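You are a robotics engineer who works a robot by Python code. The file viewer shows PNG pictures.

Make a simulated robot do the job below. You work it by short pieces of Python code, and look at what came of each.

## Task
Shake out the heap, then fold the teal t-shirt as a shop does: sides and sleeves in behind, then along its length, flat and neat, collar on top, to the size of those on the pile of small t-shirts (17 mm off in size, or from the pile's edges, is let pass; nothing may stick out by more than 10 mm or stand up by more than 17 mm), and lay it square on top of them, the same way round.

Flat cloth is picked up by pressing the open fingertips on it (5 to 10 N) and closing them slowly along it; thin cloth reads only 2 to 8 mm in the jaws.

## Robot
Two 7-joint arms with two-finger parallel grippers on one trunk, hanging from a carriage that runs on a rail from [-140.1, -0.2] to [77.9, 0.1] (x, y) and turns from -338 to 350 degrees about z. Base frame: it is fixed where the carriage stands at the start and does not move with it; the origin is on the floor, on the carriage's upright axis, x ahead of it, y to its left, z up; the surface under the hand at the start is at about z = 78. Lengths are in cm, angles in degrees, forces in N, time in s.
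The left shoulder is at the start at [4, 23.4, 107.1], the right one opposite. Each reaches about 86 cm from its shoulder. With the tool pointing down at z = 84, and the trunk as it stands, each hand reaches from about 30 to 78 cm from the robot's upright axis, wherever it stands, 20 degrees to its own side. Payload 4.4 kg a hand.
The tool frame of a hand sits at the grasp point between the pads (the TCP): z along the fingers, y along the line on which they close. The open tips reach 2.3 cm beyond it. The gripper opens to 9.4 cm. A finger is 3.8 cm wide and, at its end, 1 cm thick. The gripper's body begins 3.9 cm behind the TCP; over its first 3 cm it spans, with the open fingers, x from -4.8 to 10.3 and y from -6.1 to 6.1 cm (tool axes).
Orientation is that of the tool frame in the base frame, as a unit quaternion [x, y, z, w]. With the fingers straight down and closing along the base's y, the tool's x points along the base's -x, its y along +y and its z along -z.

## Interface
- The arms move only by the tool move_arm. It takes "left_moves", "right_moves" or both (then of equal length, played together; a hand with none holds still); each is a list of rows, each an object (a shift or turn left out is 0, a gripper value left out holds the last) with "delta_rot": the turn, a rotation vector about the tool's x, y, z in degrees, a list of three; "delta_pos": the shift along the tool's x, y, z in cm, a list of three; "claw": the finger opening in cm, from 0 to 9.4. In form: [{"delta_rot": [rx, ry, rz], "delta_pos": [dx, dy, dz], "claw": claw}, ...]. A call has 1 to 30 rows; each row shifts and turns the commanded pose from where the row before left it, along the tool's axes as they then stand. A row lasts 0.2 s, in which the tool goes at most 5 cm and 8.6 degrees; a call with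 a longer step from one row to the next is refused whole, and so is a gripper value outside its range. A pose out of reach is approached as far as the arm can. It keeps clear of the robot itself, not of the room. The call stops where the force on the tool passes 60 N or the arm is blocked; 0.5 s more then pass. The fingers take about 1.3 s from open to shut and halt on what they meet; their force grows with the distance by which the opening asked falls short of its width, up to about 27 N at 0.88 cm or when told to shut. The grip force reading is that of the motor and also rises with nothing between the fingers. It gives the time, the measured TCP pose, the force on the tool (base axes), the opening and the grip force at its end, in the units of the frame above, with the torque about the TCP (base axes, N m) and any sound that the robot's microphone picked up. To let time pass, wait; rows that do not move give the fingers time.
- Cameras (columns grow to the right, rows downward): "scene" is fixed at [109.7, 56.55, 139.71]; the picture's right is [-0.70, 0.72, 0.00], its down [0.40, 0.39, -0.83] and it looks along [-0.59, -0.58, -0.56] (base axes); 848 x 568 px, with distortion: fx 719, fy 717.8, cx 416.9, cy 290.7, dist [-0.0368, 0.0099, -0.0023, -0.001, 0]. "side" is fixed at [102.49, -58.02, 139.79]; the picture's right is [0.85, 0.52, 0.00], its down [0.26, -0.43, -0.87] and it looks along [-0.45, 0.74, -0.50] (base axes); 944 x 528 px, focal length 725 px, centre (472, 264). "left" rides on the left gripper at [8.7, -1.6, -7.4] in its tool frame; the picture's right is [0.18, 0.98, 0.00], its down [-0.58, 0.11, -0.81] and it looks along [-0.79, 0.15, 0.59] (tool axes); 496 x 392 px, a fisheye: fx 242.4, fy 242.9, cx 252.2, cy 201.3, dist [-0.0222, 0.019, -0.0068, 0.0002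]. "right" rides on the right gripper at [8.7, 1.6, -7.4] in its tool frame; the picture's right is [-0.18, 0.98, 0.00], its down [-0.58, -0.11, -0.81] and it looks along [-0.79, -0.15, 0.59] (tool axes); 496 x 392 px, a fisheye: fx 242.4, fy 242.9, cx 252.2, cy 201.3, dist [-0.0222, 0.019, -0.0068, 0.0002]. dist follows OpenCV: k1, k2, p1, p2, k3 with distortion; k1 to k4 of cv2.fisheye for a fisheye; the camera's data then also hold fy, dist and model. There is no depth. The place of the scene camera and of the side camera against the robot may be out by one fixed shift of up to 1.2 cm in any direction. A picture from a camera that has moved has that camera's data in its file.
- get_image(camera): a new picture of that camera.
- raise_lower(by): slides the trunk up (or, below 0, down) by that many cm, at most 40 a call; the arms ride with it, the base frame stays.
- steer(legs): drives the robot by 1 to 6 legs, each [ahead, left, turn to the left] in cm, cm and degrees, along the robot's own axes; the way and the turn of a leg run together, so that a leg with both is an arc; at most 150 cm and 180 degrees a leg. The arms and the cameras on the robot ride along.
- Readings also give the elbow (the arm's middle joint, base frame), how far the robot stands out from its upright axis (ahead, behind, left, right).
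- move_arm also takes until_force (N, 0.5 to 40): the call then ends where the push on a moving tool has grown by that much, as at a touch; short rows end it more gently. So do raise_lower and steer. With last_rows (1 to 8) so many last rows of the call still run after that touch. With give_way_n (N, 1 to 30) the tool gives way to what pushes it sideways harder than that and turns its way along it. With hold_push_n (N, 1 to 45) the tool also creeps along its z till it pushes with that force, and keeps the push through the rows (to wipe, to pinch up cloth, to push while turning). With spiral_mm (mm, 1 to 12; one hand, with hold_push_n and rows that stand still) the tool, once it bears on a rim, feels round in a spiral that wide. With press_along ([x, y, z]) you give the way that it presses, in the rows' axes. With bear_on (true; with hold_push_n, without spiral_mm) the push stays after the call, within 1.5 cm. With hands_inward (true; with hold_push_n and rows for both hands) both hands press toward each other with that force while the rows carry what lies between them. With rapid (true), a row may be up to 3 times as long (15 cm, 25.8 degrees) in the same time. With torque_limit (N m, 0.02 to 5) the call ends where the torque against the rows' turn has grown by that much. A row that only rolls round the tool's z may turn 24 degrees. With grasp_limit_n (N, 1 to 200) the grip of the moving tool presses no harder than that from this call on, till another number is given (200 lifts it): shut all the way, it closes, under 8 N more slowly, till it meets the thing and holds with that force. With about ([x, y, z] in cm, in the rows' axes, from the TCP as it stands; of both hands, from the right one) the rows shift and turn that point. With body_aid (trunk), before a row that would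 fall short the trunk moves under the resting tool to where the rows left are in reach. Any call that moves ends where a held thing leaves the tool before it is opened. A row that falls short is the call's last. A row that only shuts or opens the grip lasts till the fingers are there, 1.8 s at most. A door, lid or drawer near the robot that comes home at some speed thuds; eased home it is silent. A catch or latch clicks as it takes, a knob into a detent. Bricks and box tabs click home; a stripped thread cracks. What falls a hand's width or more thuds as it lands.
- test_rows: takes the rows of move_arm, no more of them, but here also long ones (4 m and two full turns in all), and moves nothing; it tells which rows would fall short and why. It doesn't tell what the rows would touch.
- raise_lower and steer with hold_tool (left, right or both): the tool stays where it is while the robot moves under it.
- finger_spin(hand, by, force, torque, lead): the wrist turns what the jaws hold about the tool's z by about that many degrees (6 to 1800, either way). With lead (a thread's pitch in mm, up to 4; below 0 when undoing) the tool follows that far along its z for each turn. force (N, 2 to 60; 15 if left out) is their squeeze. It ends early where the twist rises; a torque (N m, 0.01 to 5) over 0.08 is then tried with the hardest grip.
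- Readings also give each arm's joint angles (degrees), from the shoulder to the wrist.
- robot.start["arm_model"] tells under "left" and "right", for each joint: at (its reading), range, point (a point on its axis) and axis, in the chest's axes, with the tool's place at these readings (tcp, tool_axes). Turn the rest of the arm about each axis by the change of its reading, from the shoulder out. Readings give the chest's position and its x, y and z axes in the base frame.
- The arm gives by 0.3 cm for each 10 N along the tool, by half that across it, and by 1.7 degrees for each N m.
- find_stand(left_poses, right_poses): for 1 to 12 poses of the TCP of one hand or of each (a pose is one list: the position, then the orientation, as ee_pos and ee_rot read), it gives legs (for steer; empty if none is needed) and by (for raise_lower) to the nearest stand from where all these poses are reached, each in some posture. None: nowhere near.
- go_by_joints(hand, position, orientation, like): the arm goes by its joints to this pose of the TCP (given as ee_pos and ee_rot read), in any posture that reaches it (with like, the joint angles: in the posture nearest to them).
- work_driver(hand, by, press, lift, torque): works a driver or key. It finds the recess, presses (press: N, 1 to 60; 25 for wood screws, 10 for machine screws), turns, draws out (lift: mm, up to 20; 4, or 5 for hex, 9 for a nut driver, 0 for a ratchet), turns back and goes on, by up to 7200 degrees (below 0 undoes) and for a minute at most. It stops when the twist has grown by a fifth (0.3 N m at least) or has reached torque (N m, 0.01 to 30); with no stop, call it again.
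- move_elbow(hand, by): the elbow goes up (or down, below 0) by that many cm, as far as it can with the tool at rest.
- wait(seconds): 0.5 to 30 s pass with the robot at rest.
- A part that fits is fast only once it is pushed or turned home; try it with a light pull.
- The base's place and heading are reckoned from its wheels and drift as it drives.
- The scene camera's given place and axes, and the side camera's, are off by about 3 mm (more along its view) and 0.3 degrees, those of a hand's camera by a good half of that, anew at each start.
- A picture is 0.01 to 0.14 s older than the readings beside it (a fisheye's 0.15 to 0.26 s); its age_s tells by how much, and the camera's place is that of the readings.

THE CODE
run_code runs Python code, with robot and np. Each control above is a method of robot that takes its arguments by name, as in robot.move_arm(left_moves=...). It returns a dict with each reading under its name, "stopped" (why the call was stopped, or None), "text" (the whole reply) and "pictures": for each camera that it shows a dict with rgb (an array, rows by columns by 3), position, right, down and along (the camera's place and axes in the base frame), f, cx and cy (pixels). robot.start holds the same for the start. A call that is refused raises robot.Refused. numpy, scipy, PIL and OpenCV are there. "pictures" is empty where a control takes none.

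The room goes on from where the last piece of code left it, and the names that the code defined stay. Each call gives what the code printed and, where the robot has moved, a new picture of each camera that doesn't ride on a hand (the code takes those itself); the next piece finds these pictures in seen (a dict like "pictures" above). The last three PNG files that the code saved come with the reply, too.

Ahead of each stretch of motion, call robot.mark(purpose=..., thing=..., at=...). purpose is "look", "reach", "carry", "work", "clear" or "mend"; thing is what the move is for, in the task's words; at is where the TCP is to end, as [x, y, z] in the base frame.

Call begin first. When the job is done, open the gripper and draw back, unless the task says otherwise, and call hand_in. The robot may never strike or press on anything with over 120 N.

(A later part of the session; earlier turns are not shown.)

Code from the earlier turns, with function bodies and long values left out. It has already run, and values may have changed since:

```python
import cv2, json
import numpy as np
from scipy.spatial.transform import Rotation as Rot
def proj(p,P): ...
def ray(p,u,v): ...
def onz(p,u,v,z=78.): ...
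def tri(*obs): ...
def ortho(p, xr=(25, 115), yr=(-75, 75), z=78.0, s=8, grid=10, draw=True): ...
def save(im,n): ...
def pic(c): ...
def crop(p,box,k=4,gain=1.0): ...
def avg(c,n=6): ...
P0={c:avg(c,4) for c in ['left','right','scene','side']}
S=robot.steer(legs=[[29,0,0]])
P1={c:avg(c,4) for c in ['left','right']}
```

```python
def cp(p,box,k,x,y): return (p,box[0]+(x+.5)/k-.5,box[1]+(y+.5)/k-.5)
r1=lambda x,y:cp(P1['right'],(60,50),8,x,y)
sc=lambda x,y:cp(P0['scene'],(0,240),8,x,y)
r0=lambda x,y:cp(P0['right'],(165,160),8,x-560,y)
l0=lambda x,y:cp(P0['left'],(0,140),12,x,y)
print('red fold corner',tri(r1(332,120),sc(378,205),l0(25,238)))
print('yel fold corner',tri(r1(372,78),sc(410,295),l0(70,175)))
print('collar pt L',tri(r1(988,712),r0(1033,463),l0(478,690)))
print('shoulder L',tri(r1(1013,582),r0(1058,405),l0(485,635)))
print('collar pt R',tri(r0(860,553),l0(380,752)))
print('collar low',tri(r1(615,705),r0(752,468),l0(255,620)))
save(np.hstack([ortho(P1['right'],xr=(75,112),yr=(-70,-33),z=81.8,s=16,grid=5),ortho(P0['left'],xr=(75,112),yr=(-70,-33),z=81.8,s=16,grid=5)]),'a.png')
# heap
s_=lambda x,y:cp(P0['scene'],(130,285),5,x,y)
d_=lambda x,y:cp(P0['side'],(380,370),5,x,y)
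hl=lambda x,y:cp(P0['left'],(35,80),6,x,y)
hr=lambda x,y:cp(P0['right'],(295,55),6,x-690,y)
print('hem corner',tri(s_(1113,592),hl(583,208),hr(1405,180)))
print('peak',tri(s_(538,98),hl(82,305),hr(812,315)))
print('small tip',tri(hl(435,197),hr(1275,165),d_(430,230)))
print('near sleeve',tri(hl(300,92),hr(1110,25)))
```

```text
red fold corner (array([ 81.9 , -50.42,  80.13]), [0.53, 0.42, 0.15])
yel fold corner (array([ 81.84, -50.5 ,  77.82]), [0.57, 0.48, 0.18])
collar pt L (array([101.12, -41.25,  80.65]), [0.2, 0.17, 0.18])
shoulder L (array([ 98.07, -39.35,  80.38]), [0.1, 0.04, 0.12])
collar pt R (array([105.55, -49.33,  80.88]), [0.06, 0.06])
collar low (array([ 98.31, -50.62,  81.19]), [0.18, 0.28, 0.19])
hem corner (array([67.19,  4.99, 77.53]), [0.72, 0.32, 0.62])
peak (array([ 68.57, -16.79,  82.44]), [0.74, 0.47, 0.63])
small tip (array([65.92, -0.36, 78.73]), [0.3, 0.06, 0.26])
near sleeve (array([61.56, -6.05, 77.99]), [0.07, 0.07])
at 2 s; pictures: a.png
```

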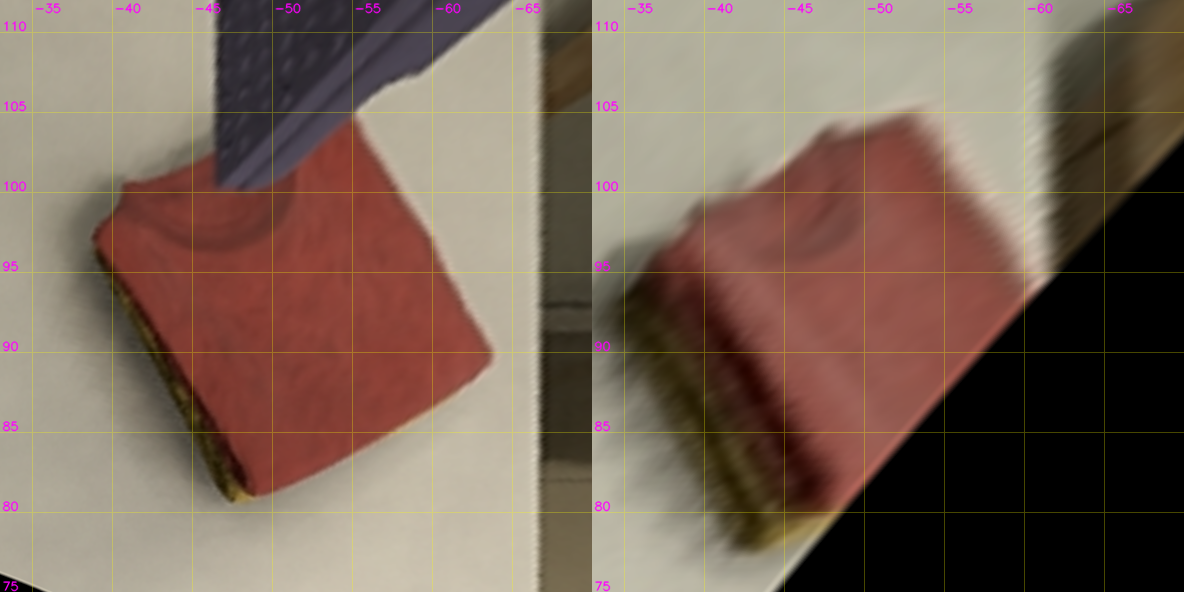

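```python
from scipy.interpolate import PchipInterpolator
from scipy.spatial.transform import Slerp
R0=Rot.from_quat([0,1,0,0])
def ori(yaw=0,pitch=0,roll=0):
    # yaw about base z; pitch>0: fingers point forward (hand's own ahead); roll>0: fingers point to hand's left
    return Rot.from_euler('z',yaw,degrees=True)*Rot.from_euler('y',-pitch,degrees=True)*Rot.from_euler('x',roll,degrees=True)*R0
def cur(h): return np.array(S[h+'_ee_pos'],float),Rot.from_quat(S[h+'_ee_rot'])
def brief(r=None):
    r=r or S
    print('t',r.get('time_s'),'stopped:',r.get('stopped'))
    for h in('left','right'):
        Rm=Rot.from_quat(r[h+'_ee_rot'])
        e=(Rm*R0.inv()).as_euler('ZYX',degrees=True)
        print(' ',h,r[h+'_ee_pos'],'ypr',np.round([e[0],-e[1],e[2]],1),'F',r[h+'_wrist_force'],'open',r[h+'_opening'],'g',r[h+'_gripper_force'],'elb',r[h+'_elbow'])
    t=r['text'].split('\n')
    keys=[k for k in r.keys()]
    for l in t:
        if not any(l.startswith(k+':') for k in keys): print('   |',l)
def dense(h,wps,M=400):
    p0,r0=cur(h);P=[p0];Q=[r0];C=[None]
    for w in wps:
        P.append(np.array(w[0],float) if w[0] is not None else P[-1]);Q.append(w[1] if len(w)>1 and w[1] is not None else Q[-1]);C.append(w[2] if len(w)>2 else None)
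    return np.array(P),Q,C
def plan(L=None,R=None,v=3.5,w=7.0,n=None,ease=True,lin=False):
    H={h:dense(h,x) for h,x in(('left',L),('right',R)) if x is not None}
    K=len(next(iter(H.values()))[0]); assert all(len(x[0])==K for x in H.values())
    seg=np.zeros(K-1)
    for P,Q,C in H.values():
        for i in range(K-1): seg[i]=max(seg[i],np.linalg.norm(P[i+1]-P[i])/v,np.degrees((Q[i].inv()*Q[i+1]).magnitude())/w,.05)
    T=np.r_[0,np.cumsum(seg)]
    N=n or max(1,int(np.ceil(T[-1]+(1.5 if ease else 0))))
    while True:
        if ease and N>3:
            sp=np.ones(N);sp[0]=sp[-1]=.45
            if N>6: sp[1]=sp[-2]=.85
        else: sp=np.ones(N)
        ts=np.r_[0,np.cumsum(sp)]/sp.sum()*T[-1];ts[-1]=T[-1]
        out={};ok=True
        for h,(P,Q,C) in H.items():
            if lin or K==2: ps=np.stack([np.interp(ts,T,P[:,j]) for j in range(3)],1)
            else:
                from scipy.interpolate import CubicHermiteSpline
                ps=PchipInterpolator(T,P)(ts)
            qs=Slerp(T,Rot.concatenate(Q))(np.clip(ts,0,T[-1]))
            rows=[]
            for i in range(N):
                dp=qs[i].inv().apply(ps[i+1]-ps[i]);dr=np.degrees((qs[i].inv()*qs[i+1]).as_rotvec())
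                if np.linalg.norm(dp)>4.95 or np.linalg.norm(dr)>8.5: ok=False
                rows.append({'delta_pos':dp.round(4).tolist(),'delta_rot':dr.round(4).tolist()})
            for k in range(1,K):
                if C[k] is not None:
                    i=int(np.searchsorted(ts,T[k-1]+1e-6)-1);i=min(max(i,0),N-1);rows[i]['claw']=float(C[k])
            out[h+'_moves']=rows
        if ok: return out
        N+=1
def run(rows,show=True,**kw):
    global S
    N=len(next(iter(rows.values())))
    for i in range(0,N,30):
        S=robot.move_arm(**{k:v[i:i+30] for k,v in rows.items()},**kw)
        if S['stopped']: break
    if show: brief()
    return S
def test(rows):
    r=robot.test_rows(**rows); print(r['text'])
def go(L=None,R=None,v=3.5,w=7.0,n=None,lin=False,**kw): return run(plan(L,R,v,w,n,lin=lin),**kw)
rows=plan(L=[([63,2,96],ori(0),6)],R=[([80,-20,96],ori(0),6)])
test(rows)
```

```text
every row is in reach
at 2 s; pictures: scene, side
```

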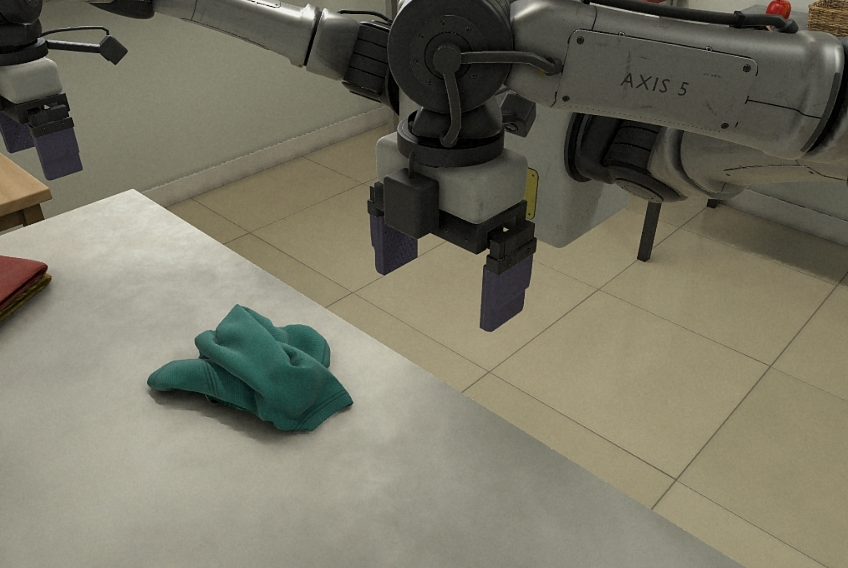

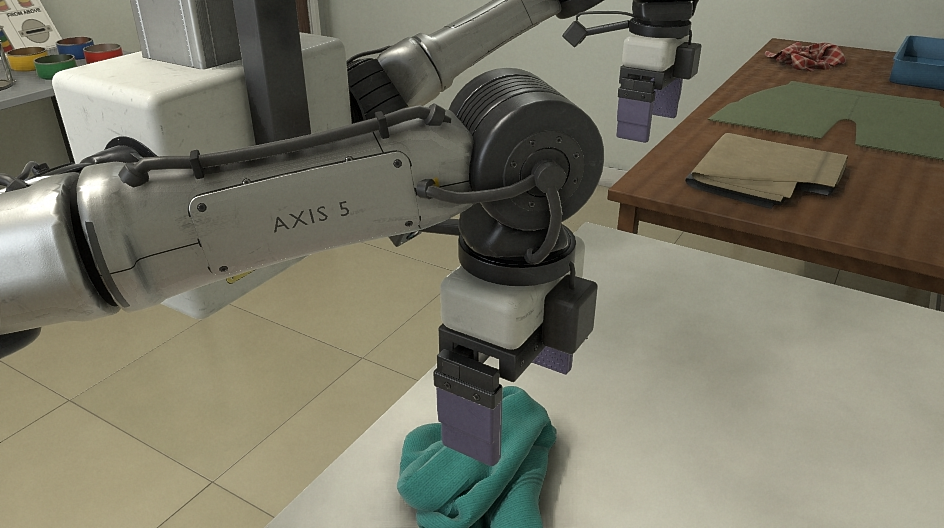

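```python
robot.mark(purpose='reach',thing='teal t-shirt heap',at=[63,2,96])
go(L=[([63,2,96],ori(0))],R=[([79,-20,96],ori(0))])
def up(p,k=2.5,gain=1.3): return crop(p,(0,0,p['rgb'].shape[1],p['rgb'].shape[0]),k,gain)
P2={c:avg(c,4) for c in ['left','right']}
save(crop(P2['left'],(40,0,400,240),4,1.5),'a.png');save(crop(P2['right'],(0,0,460,240),3,1.5),'b.png')
```

```text
t 5.0 stopped: None
  left [63.0, 2.0, 95.89] ypr [ 0.1 -0.   0. ] F [0.2, 0.0, 0.6] open 9.39 g 0.1 elb [65.8, 32.5, 123.6]
  right [78.95, -19.94, 95.94] ypr [-0.1 -0.   0. ] F [1.2, -0.9, -0.1] open 9.39 g 0.0 elb [61.1, -47.2, 115.5]
at 5 s; pictures: scene, side, a.png, b.png
```

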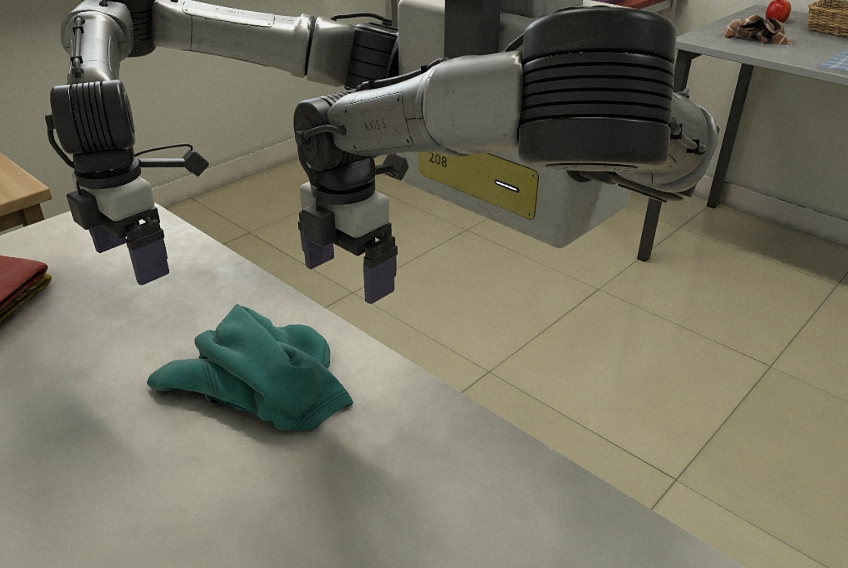

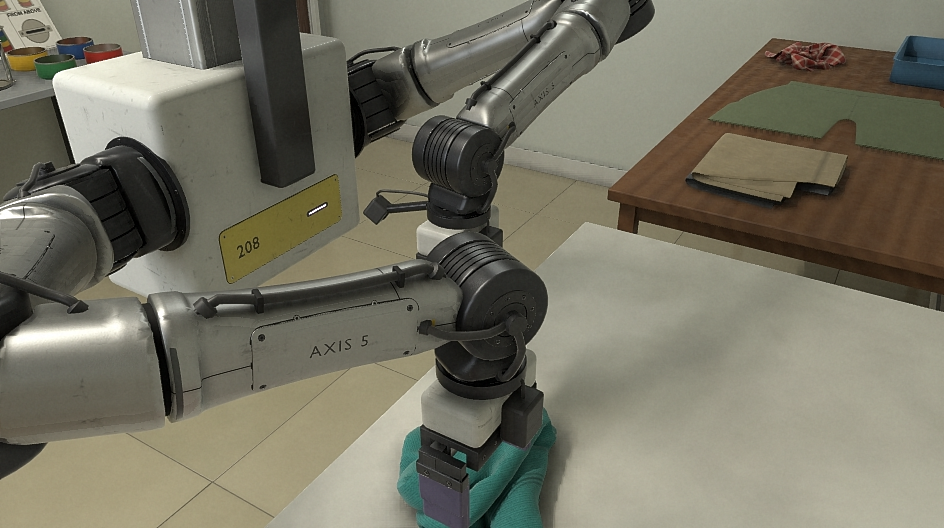

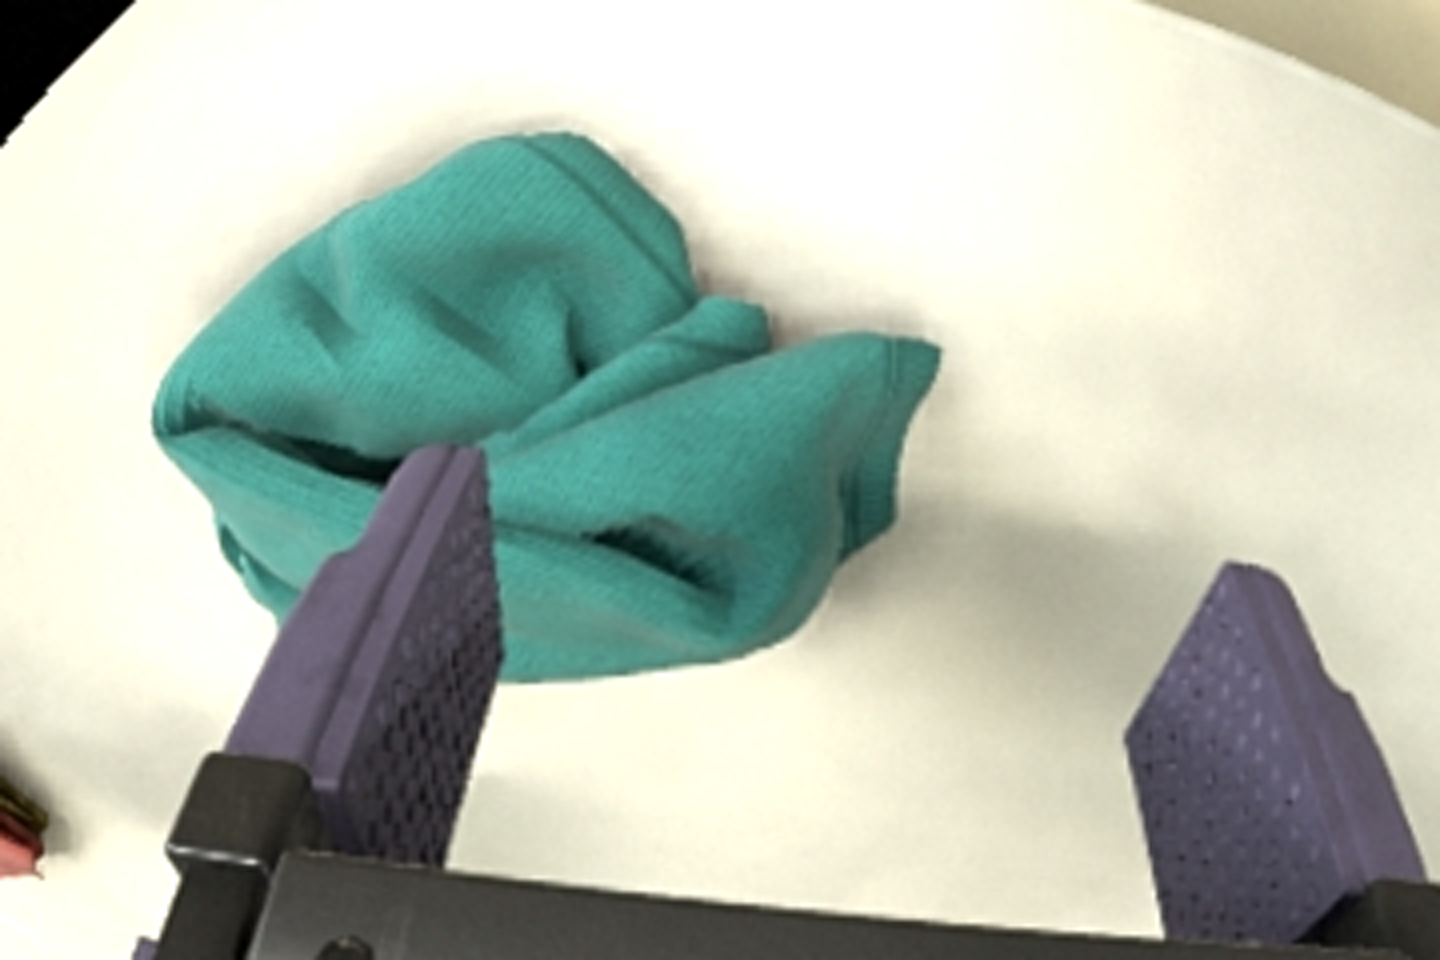

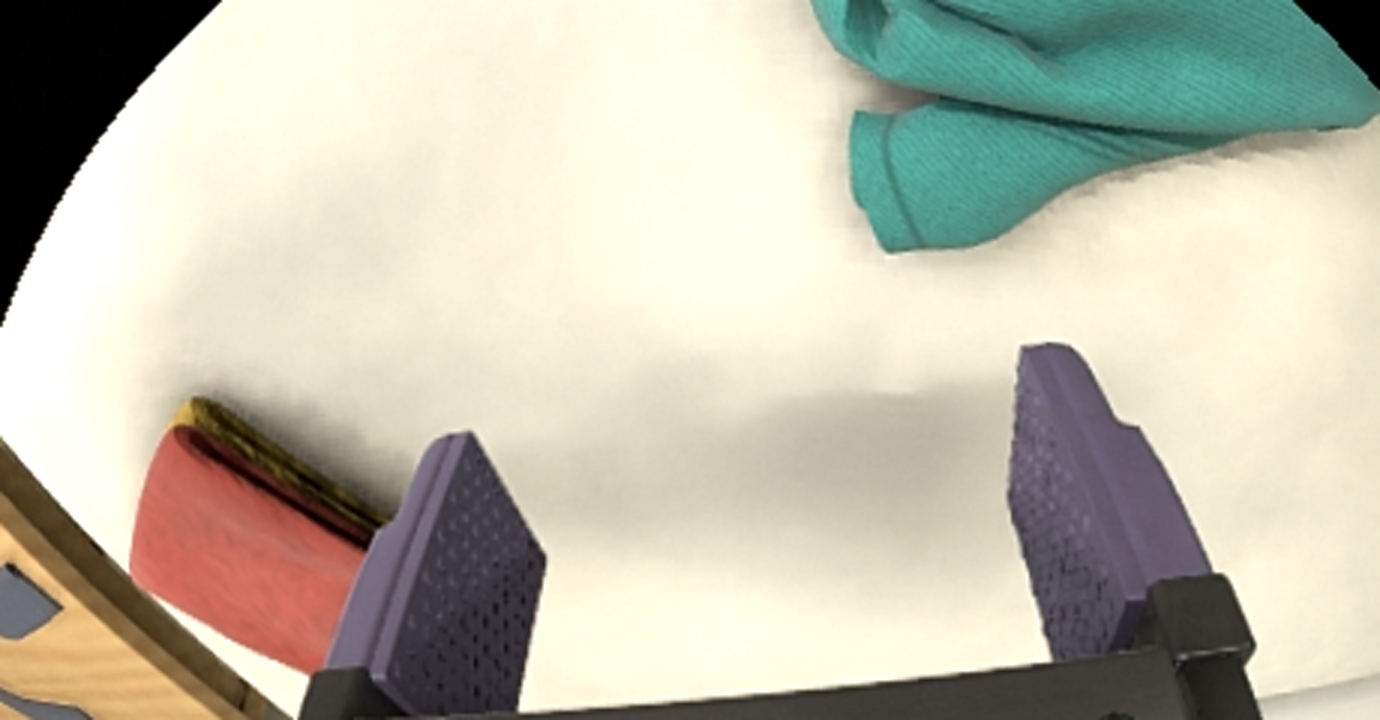

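```python
def gain(im,g=1.6): return np.clip(im.astype(float)*g,0,255).astype(np.uint8)
def enh(im):
    g=im.astype(float); l=g[...,1]
    m=cv2.GaussianBlur(l,(0,0),12); o=np.clip(128+(l-m)*6+(m-90)*.8,0,255).astype(np.uint8)
    return np.stack([o]*3,-1)
a=ortho(P2['left'],xr=(58,82),yr=(-20,8),z=78.5,s=36,grid=5)
save(gain(a),'a.png')
b=ortho(P2['right'],xr=(72,88),yr=(-20,8),z=78.5,s=36,grid=5)
save(gain(b),'b.png')
save(enh(crop(P2['left'],(70,20,290,180),6)),'c.png')
```

```text
at 5 s; pictures: a.png, b.png, c.png
```

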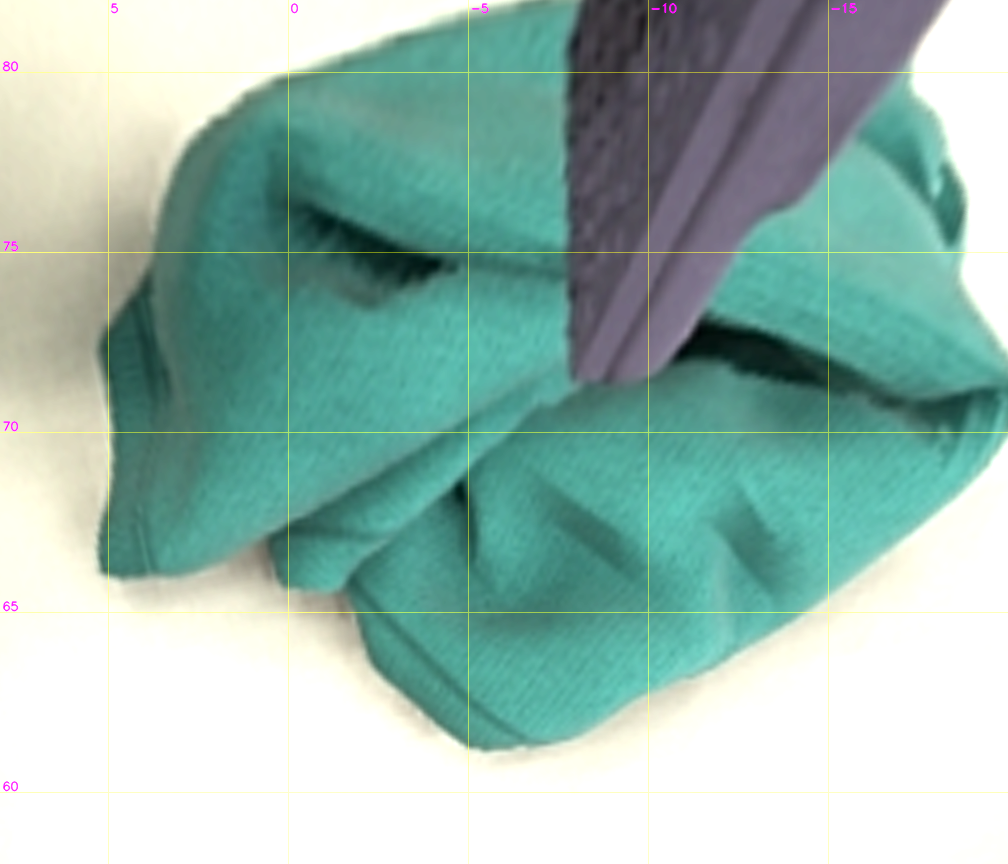

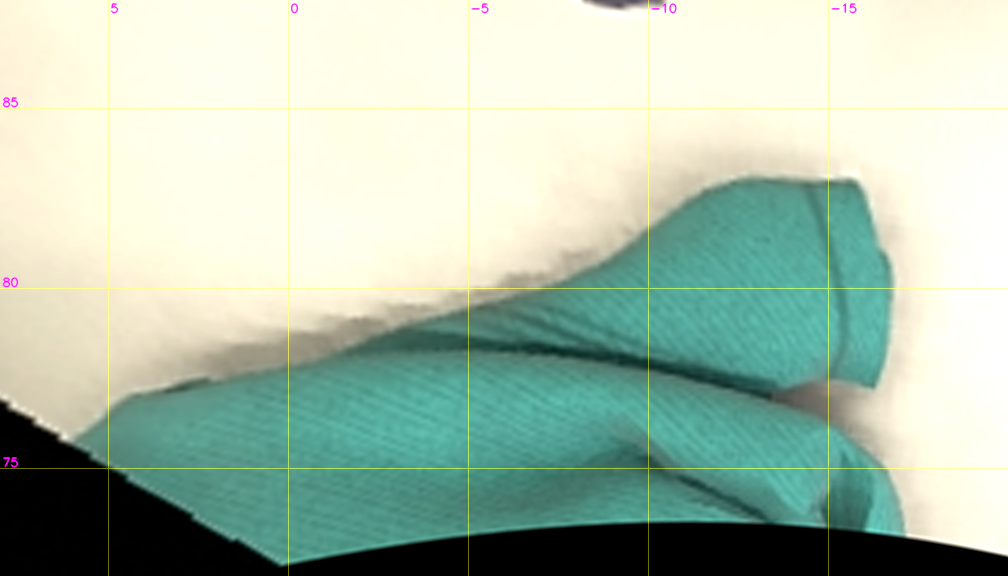

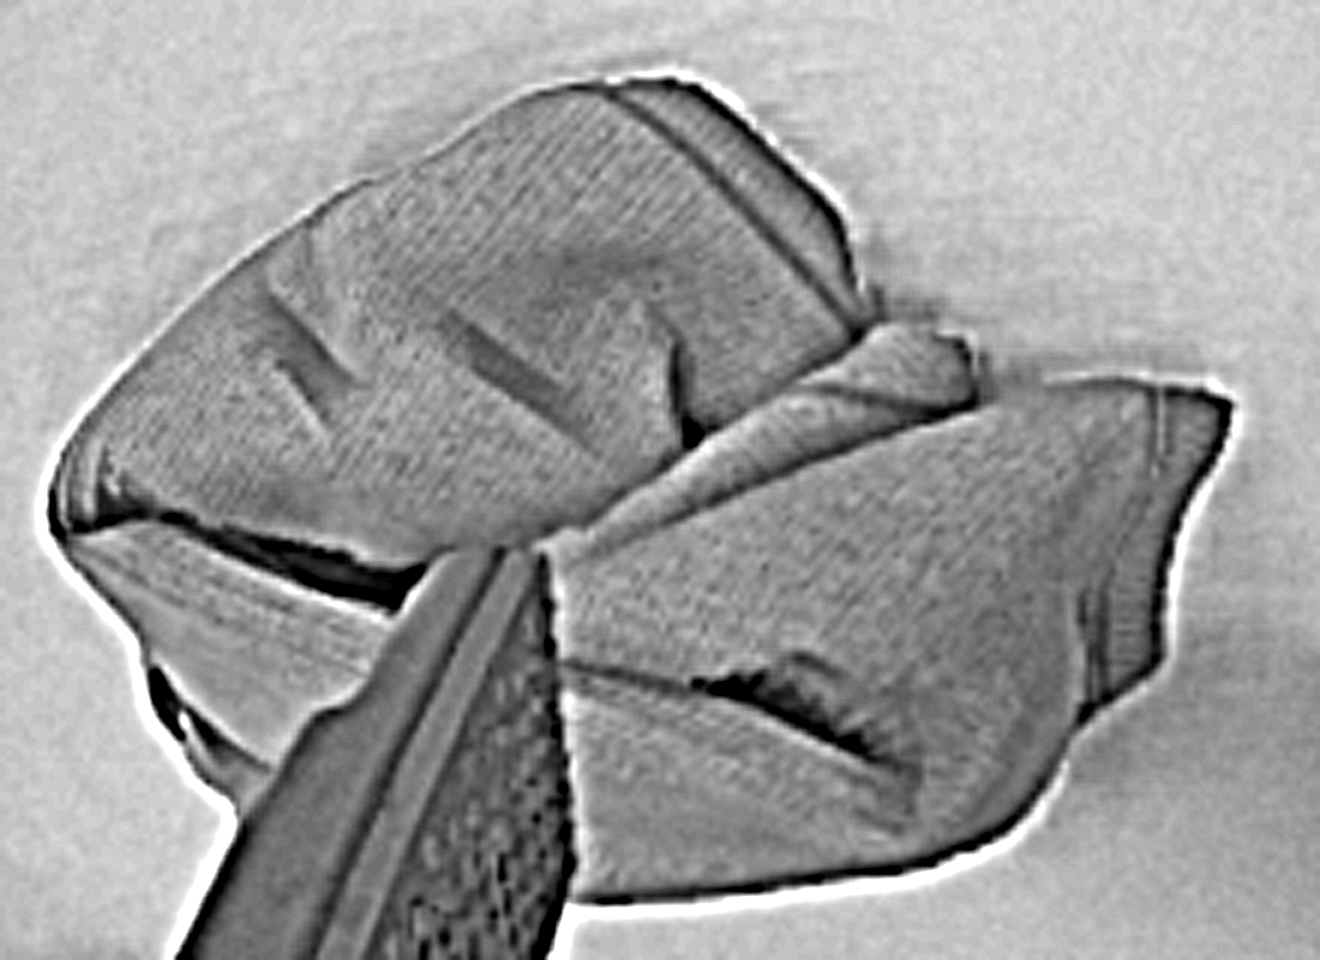

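```python
rows=plan(L=[([68.5,3.8,88],ori(-75),5.5),([68.8,3.6,83],ori(-90))],R=[([80.3,-14.6,88],ori(75),5.0),([80.3,-14.2,83],ori(90))],w=8)
test(rows)
robot.mark(purpose='reach',thing='teal t-shirt',at=[68.8,3.6,80.3])
run(rows)
P3={c:avg(c,2) for c in ['left','right']}
save(np.hstack([up(P3['left'],1.6),up(P3['right'],1.6)]),'a.png')
```

```text
every row is in reach
t 8.0 stopped: None
  left [68.83, 3.61, 83.04] ypr [-90.   -0.2  -0.1] F [-0.1, 0.0, 1.8] open 5.49 g 0.1 elb [69.1, 33.6, 112.0]
  right [80.31, -14.24, 83.04] ypr [90.1 -0.2  0. ] F [1.0, 0.0, -0.2] open 5.04 g 0.1 elb [65.9, -42.1, 108.4]
at 8 s; pictures: scene, side, a.png
```

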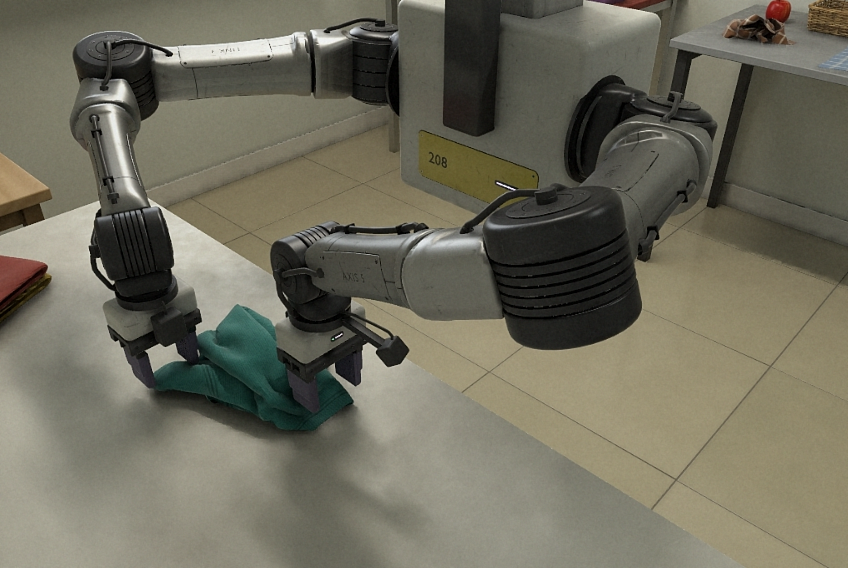

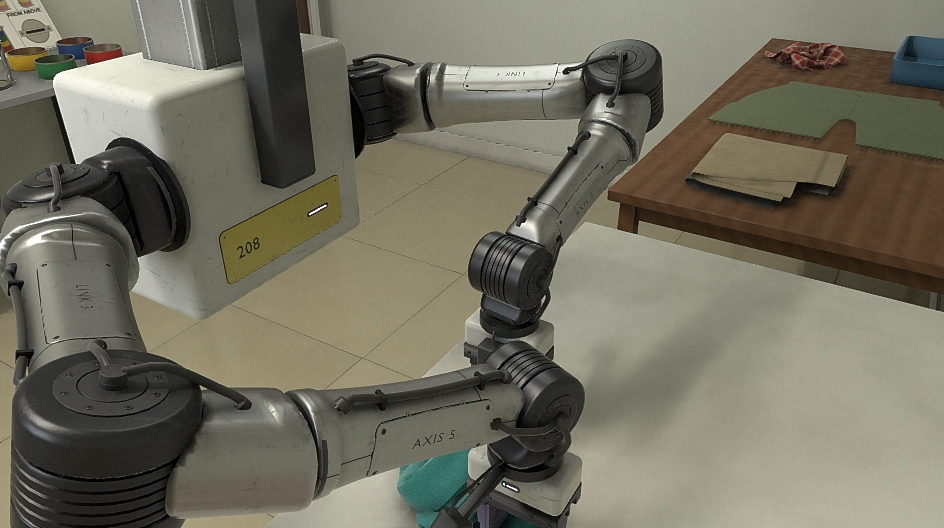

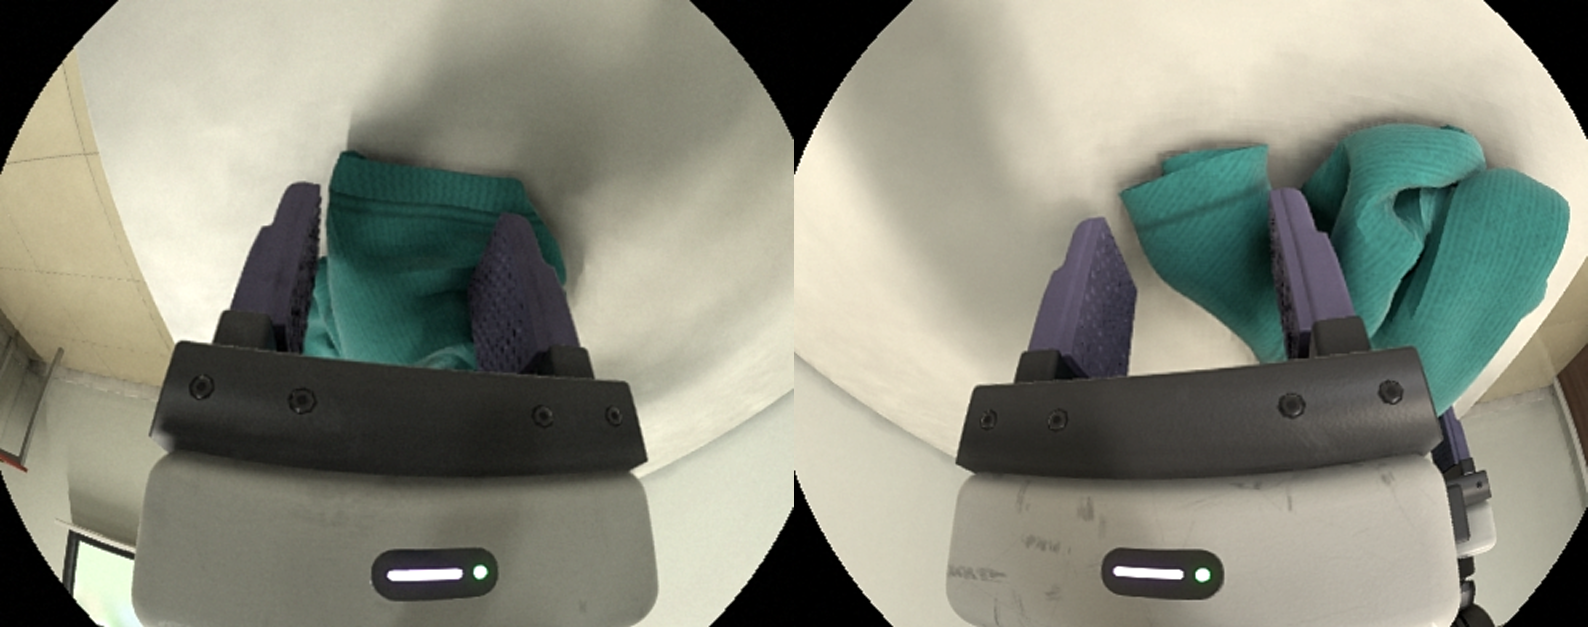

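```python
save(np.hstack([crop(P3['left'],(180,80,370,240),4,2.2),crop(P3['right'],(190,70,380,230),4,1.6)]),'a.png')
save(enh(crop(P0['scene'],(130,285,370,450),5,1.6)),'b.png')
```

```text
at 8 s; pictures: a.png, b.png
```

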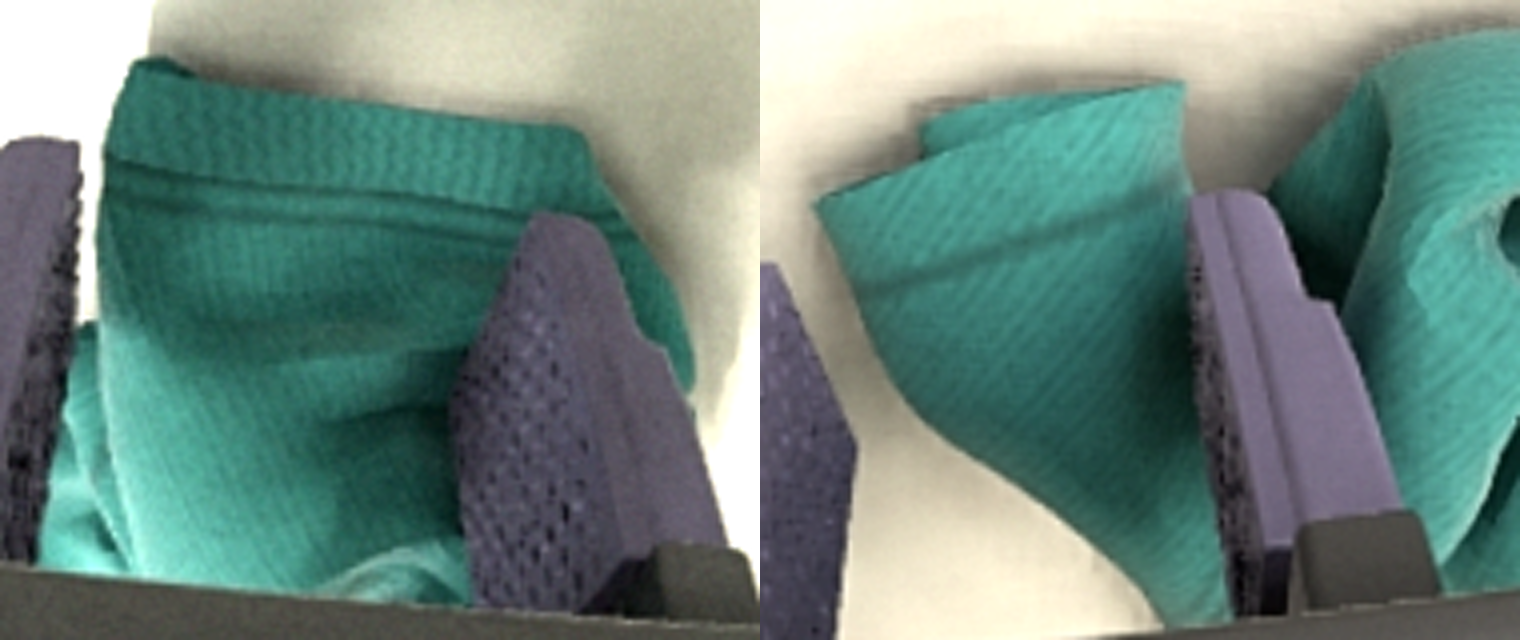

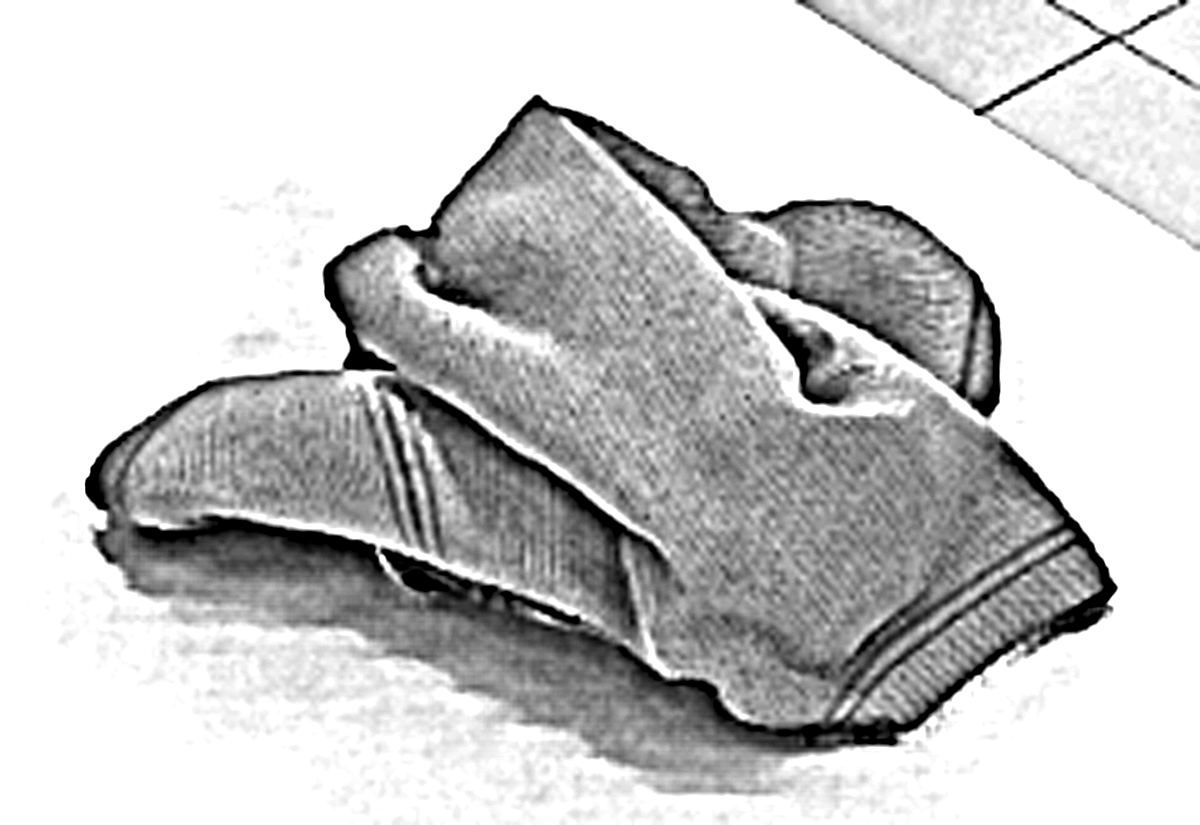

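```python
robot.mark(purpose='reach',thing='teal t-shirt',at=[68.8,3.6,80])
rows={'left_moves':[{'delta_pos':[0,0,.6]} for i in range(3)]+[{} for i in range(7)],'right_moves':[{'delta_pos':[0,0,.6]} for i in range(3)]+[{} for i in range(7)]}
run(rows,hold_push_n=7)
```

```text
t 10.5 stopped: None
  left [68.8, 3.63, 81.16] ypr [-89.8  -0.3   0. ] F [-0.1, 0.0, 3.7] open 5.49 g 0.5 elb [69.3, 33.4, 110.7]
  right [80.34, -14.22, 80.68] ypr [90.2  0.1  0.2] F [0.3, -0.6, 6.4] open 5.07 g 0.5 elb [66.0, -41.8, 107.0]
at 10 s; pictures: scene, side
```

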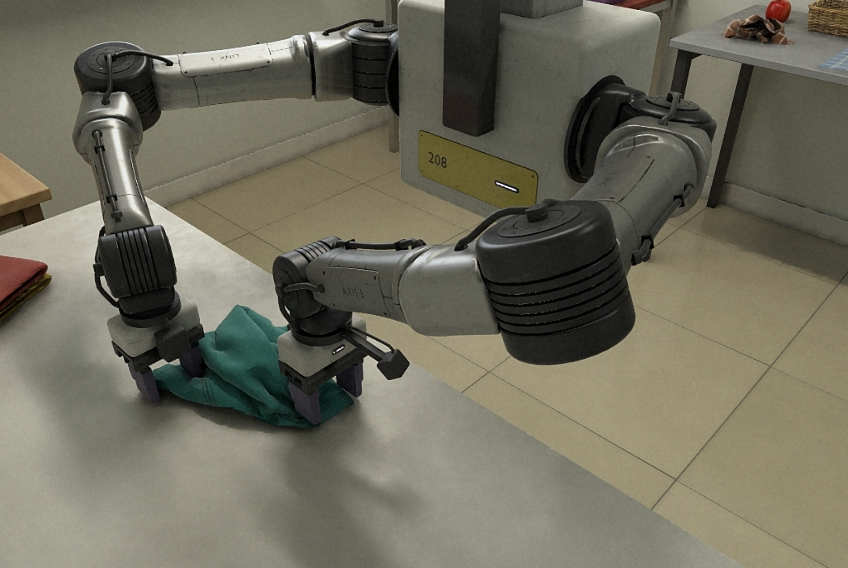

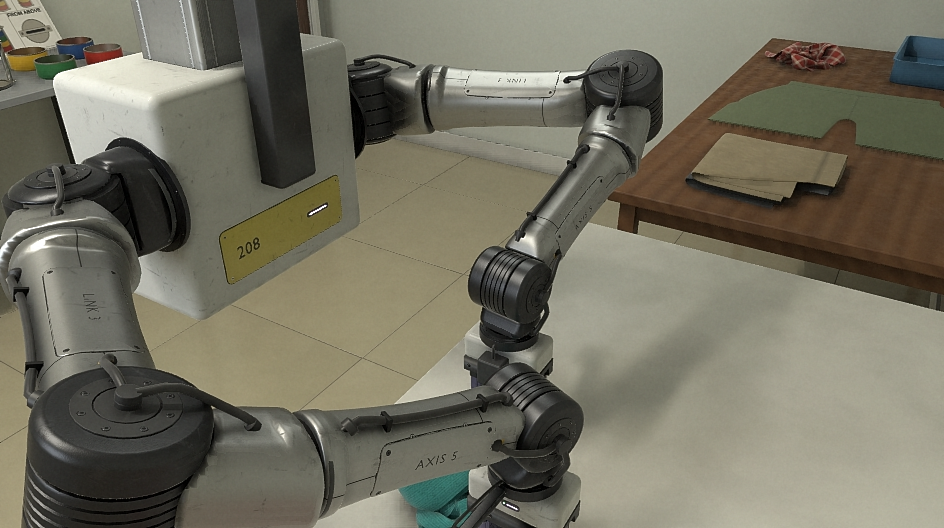

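```python
def closing(o0,pre=2,step=0.8):
    cs=list(np.arange(o0-step,1.3,-step))
    return [{} for i in range(pre)]+[{'claw':float(c)} for c in cs]+[{'claw':0.}]
a=closing(5.5,3)
run({'left_moves':a,'right_moves':[{'claw':min(r['claw'],4.7)} if r else {} for r in a]},hold_push_n=7)
P3={c:avg(c,2) for c in ['left','right']}
save(np.hstack([up(P3['left'],1.6),up(P3['right'],1.6)]),'a.png')
```

```text
t 18.4 stopped: None
  left [68.92, 3.6, 80.7] ypr [-90.3   0.2   0.4] F [1.0, -1.1, 6.2] open 0.69 g 5.9 elb [69.3, 33.5, 110.3]
  right [80.33, -14.18, 80.69] ypr [90.2  0.2  0.1] F [-1.6, 0.8, 8.6] open 0.78 g 10.9 elb [66.0, -41.9, 106.8]
at 19 s; pictures: scene, side, a.png
```

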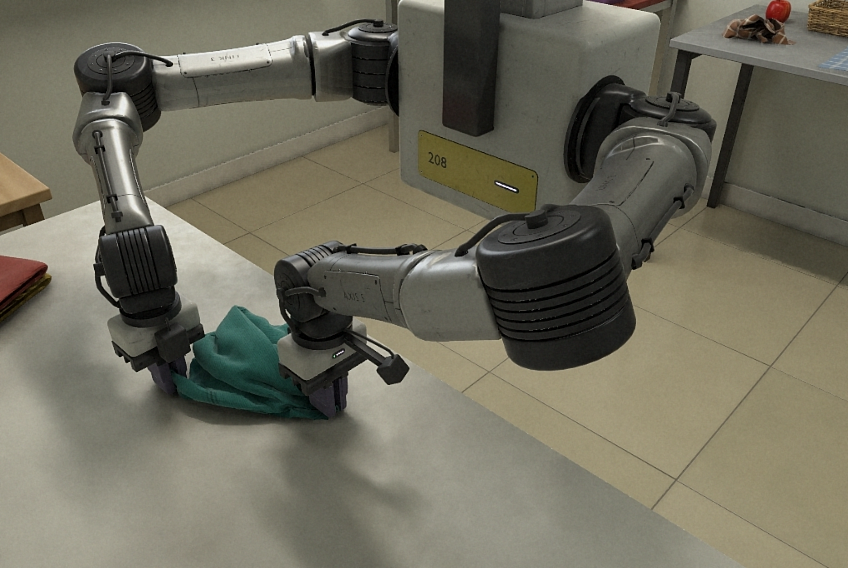

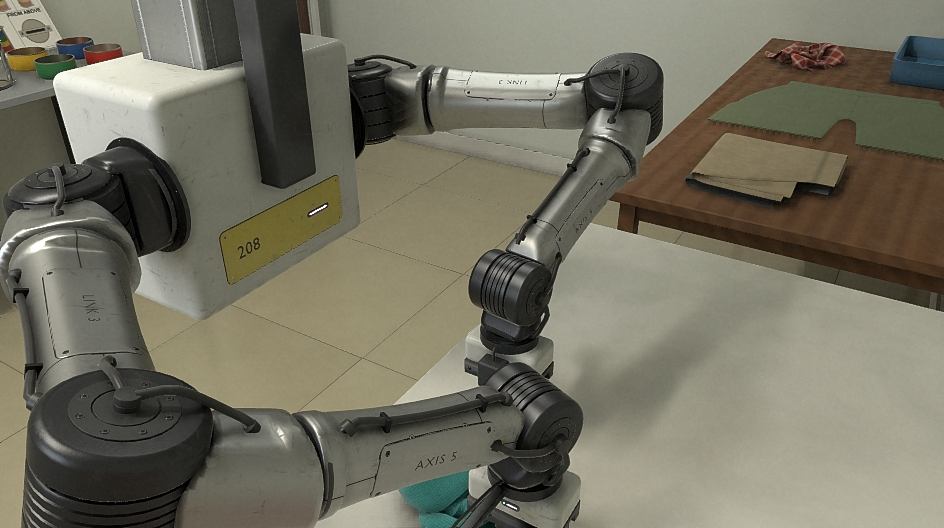

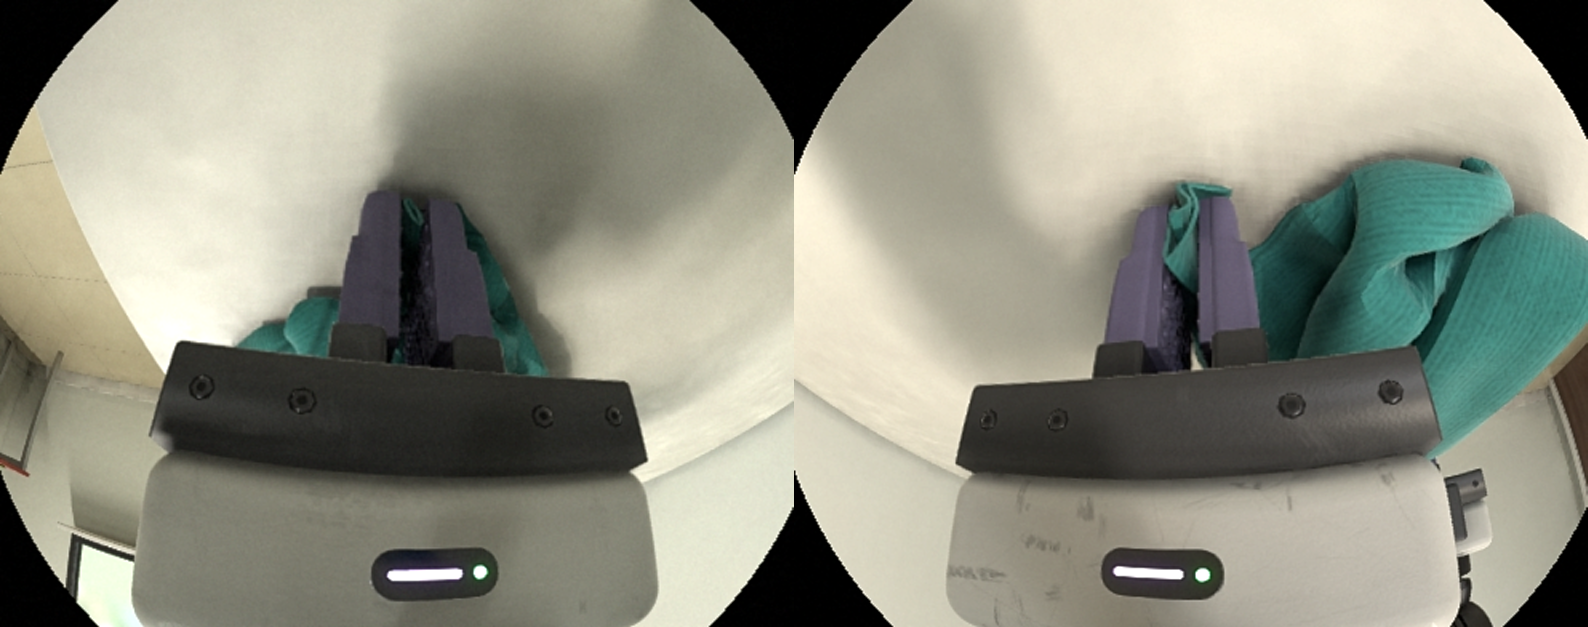

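```python
rows=plan(L=[([70,6,95],None),([76,16,124],None)],R=[([79,-12.5,95],None),([76,-4,124],None)],v=4)
test(rows)
```

```text
every row is in reach
at 19 s; pictures: scene, side
```

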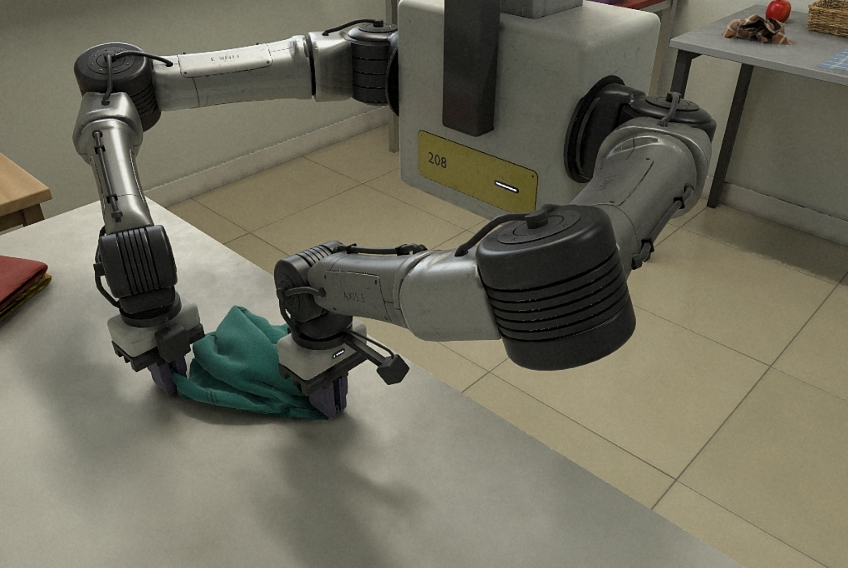

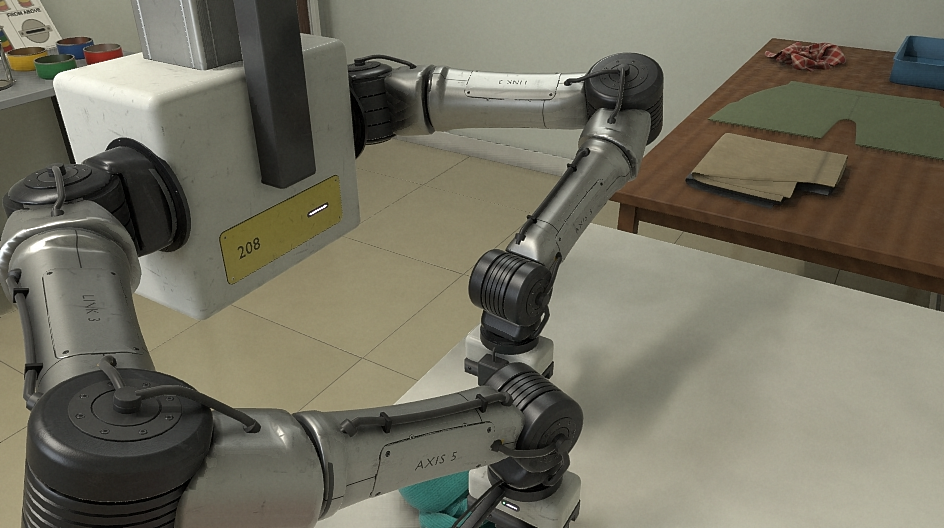

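```python
robot.mark(purpose='work',thing='teal t-shirt (shake out)',at=[76,16,126])
go(L=[([70,6,95],None),([76,16,126],None)],R=[([79,-12.5,95],None),([76,-4,126],None)],v=4)
P3={c:avg(c,2) for c in ['left','right']}
save(np.hstack([up(P3['left'],1.6),up(P3['right'],1.6)]),'a.png')
```

```text
t 22.1 stopped: None
  left [76.1, 15.87, 125.7] ypr [-90.4   0.1   0.1] F [0.3, -0.3, 0.0] open 0.66 g 6.1 elb [57.7, 40.3, 130.1]
  right [75.94, -3.87, 125.67] ypr [90.2  0.1  0.1] F [1.2, -0.8, -0.8] open 0.69 g 9.1 elb [61.6, -31.0, 130.6]
at 23 s; pictures: scene, side, a.png
```

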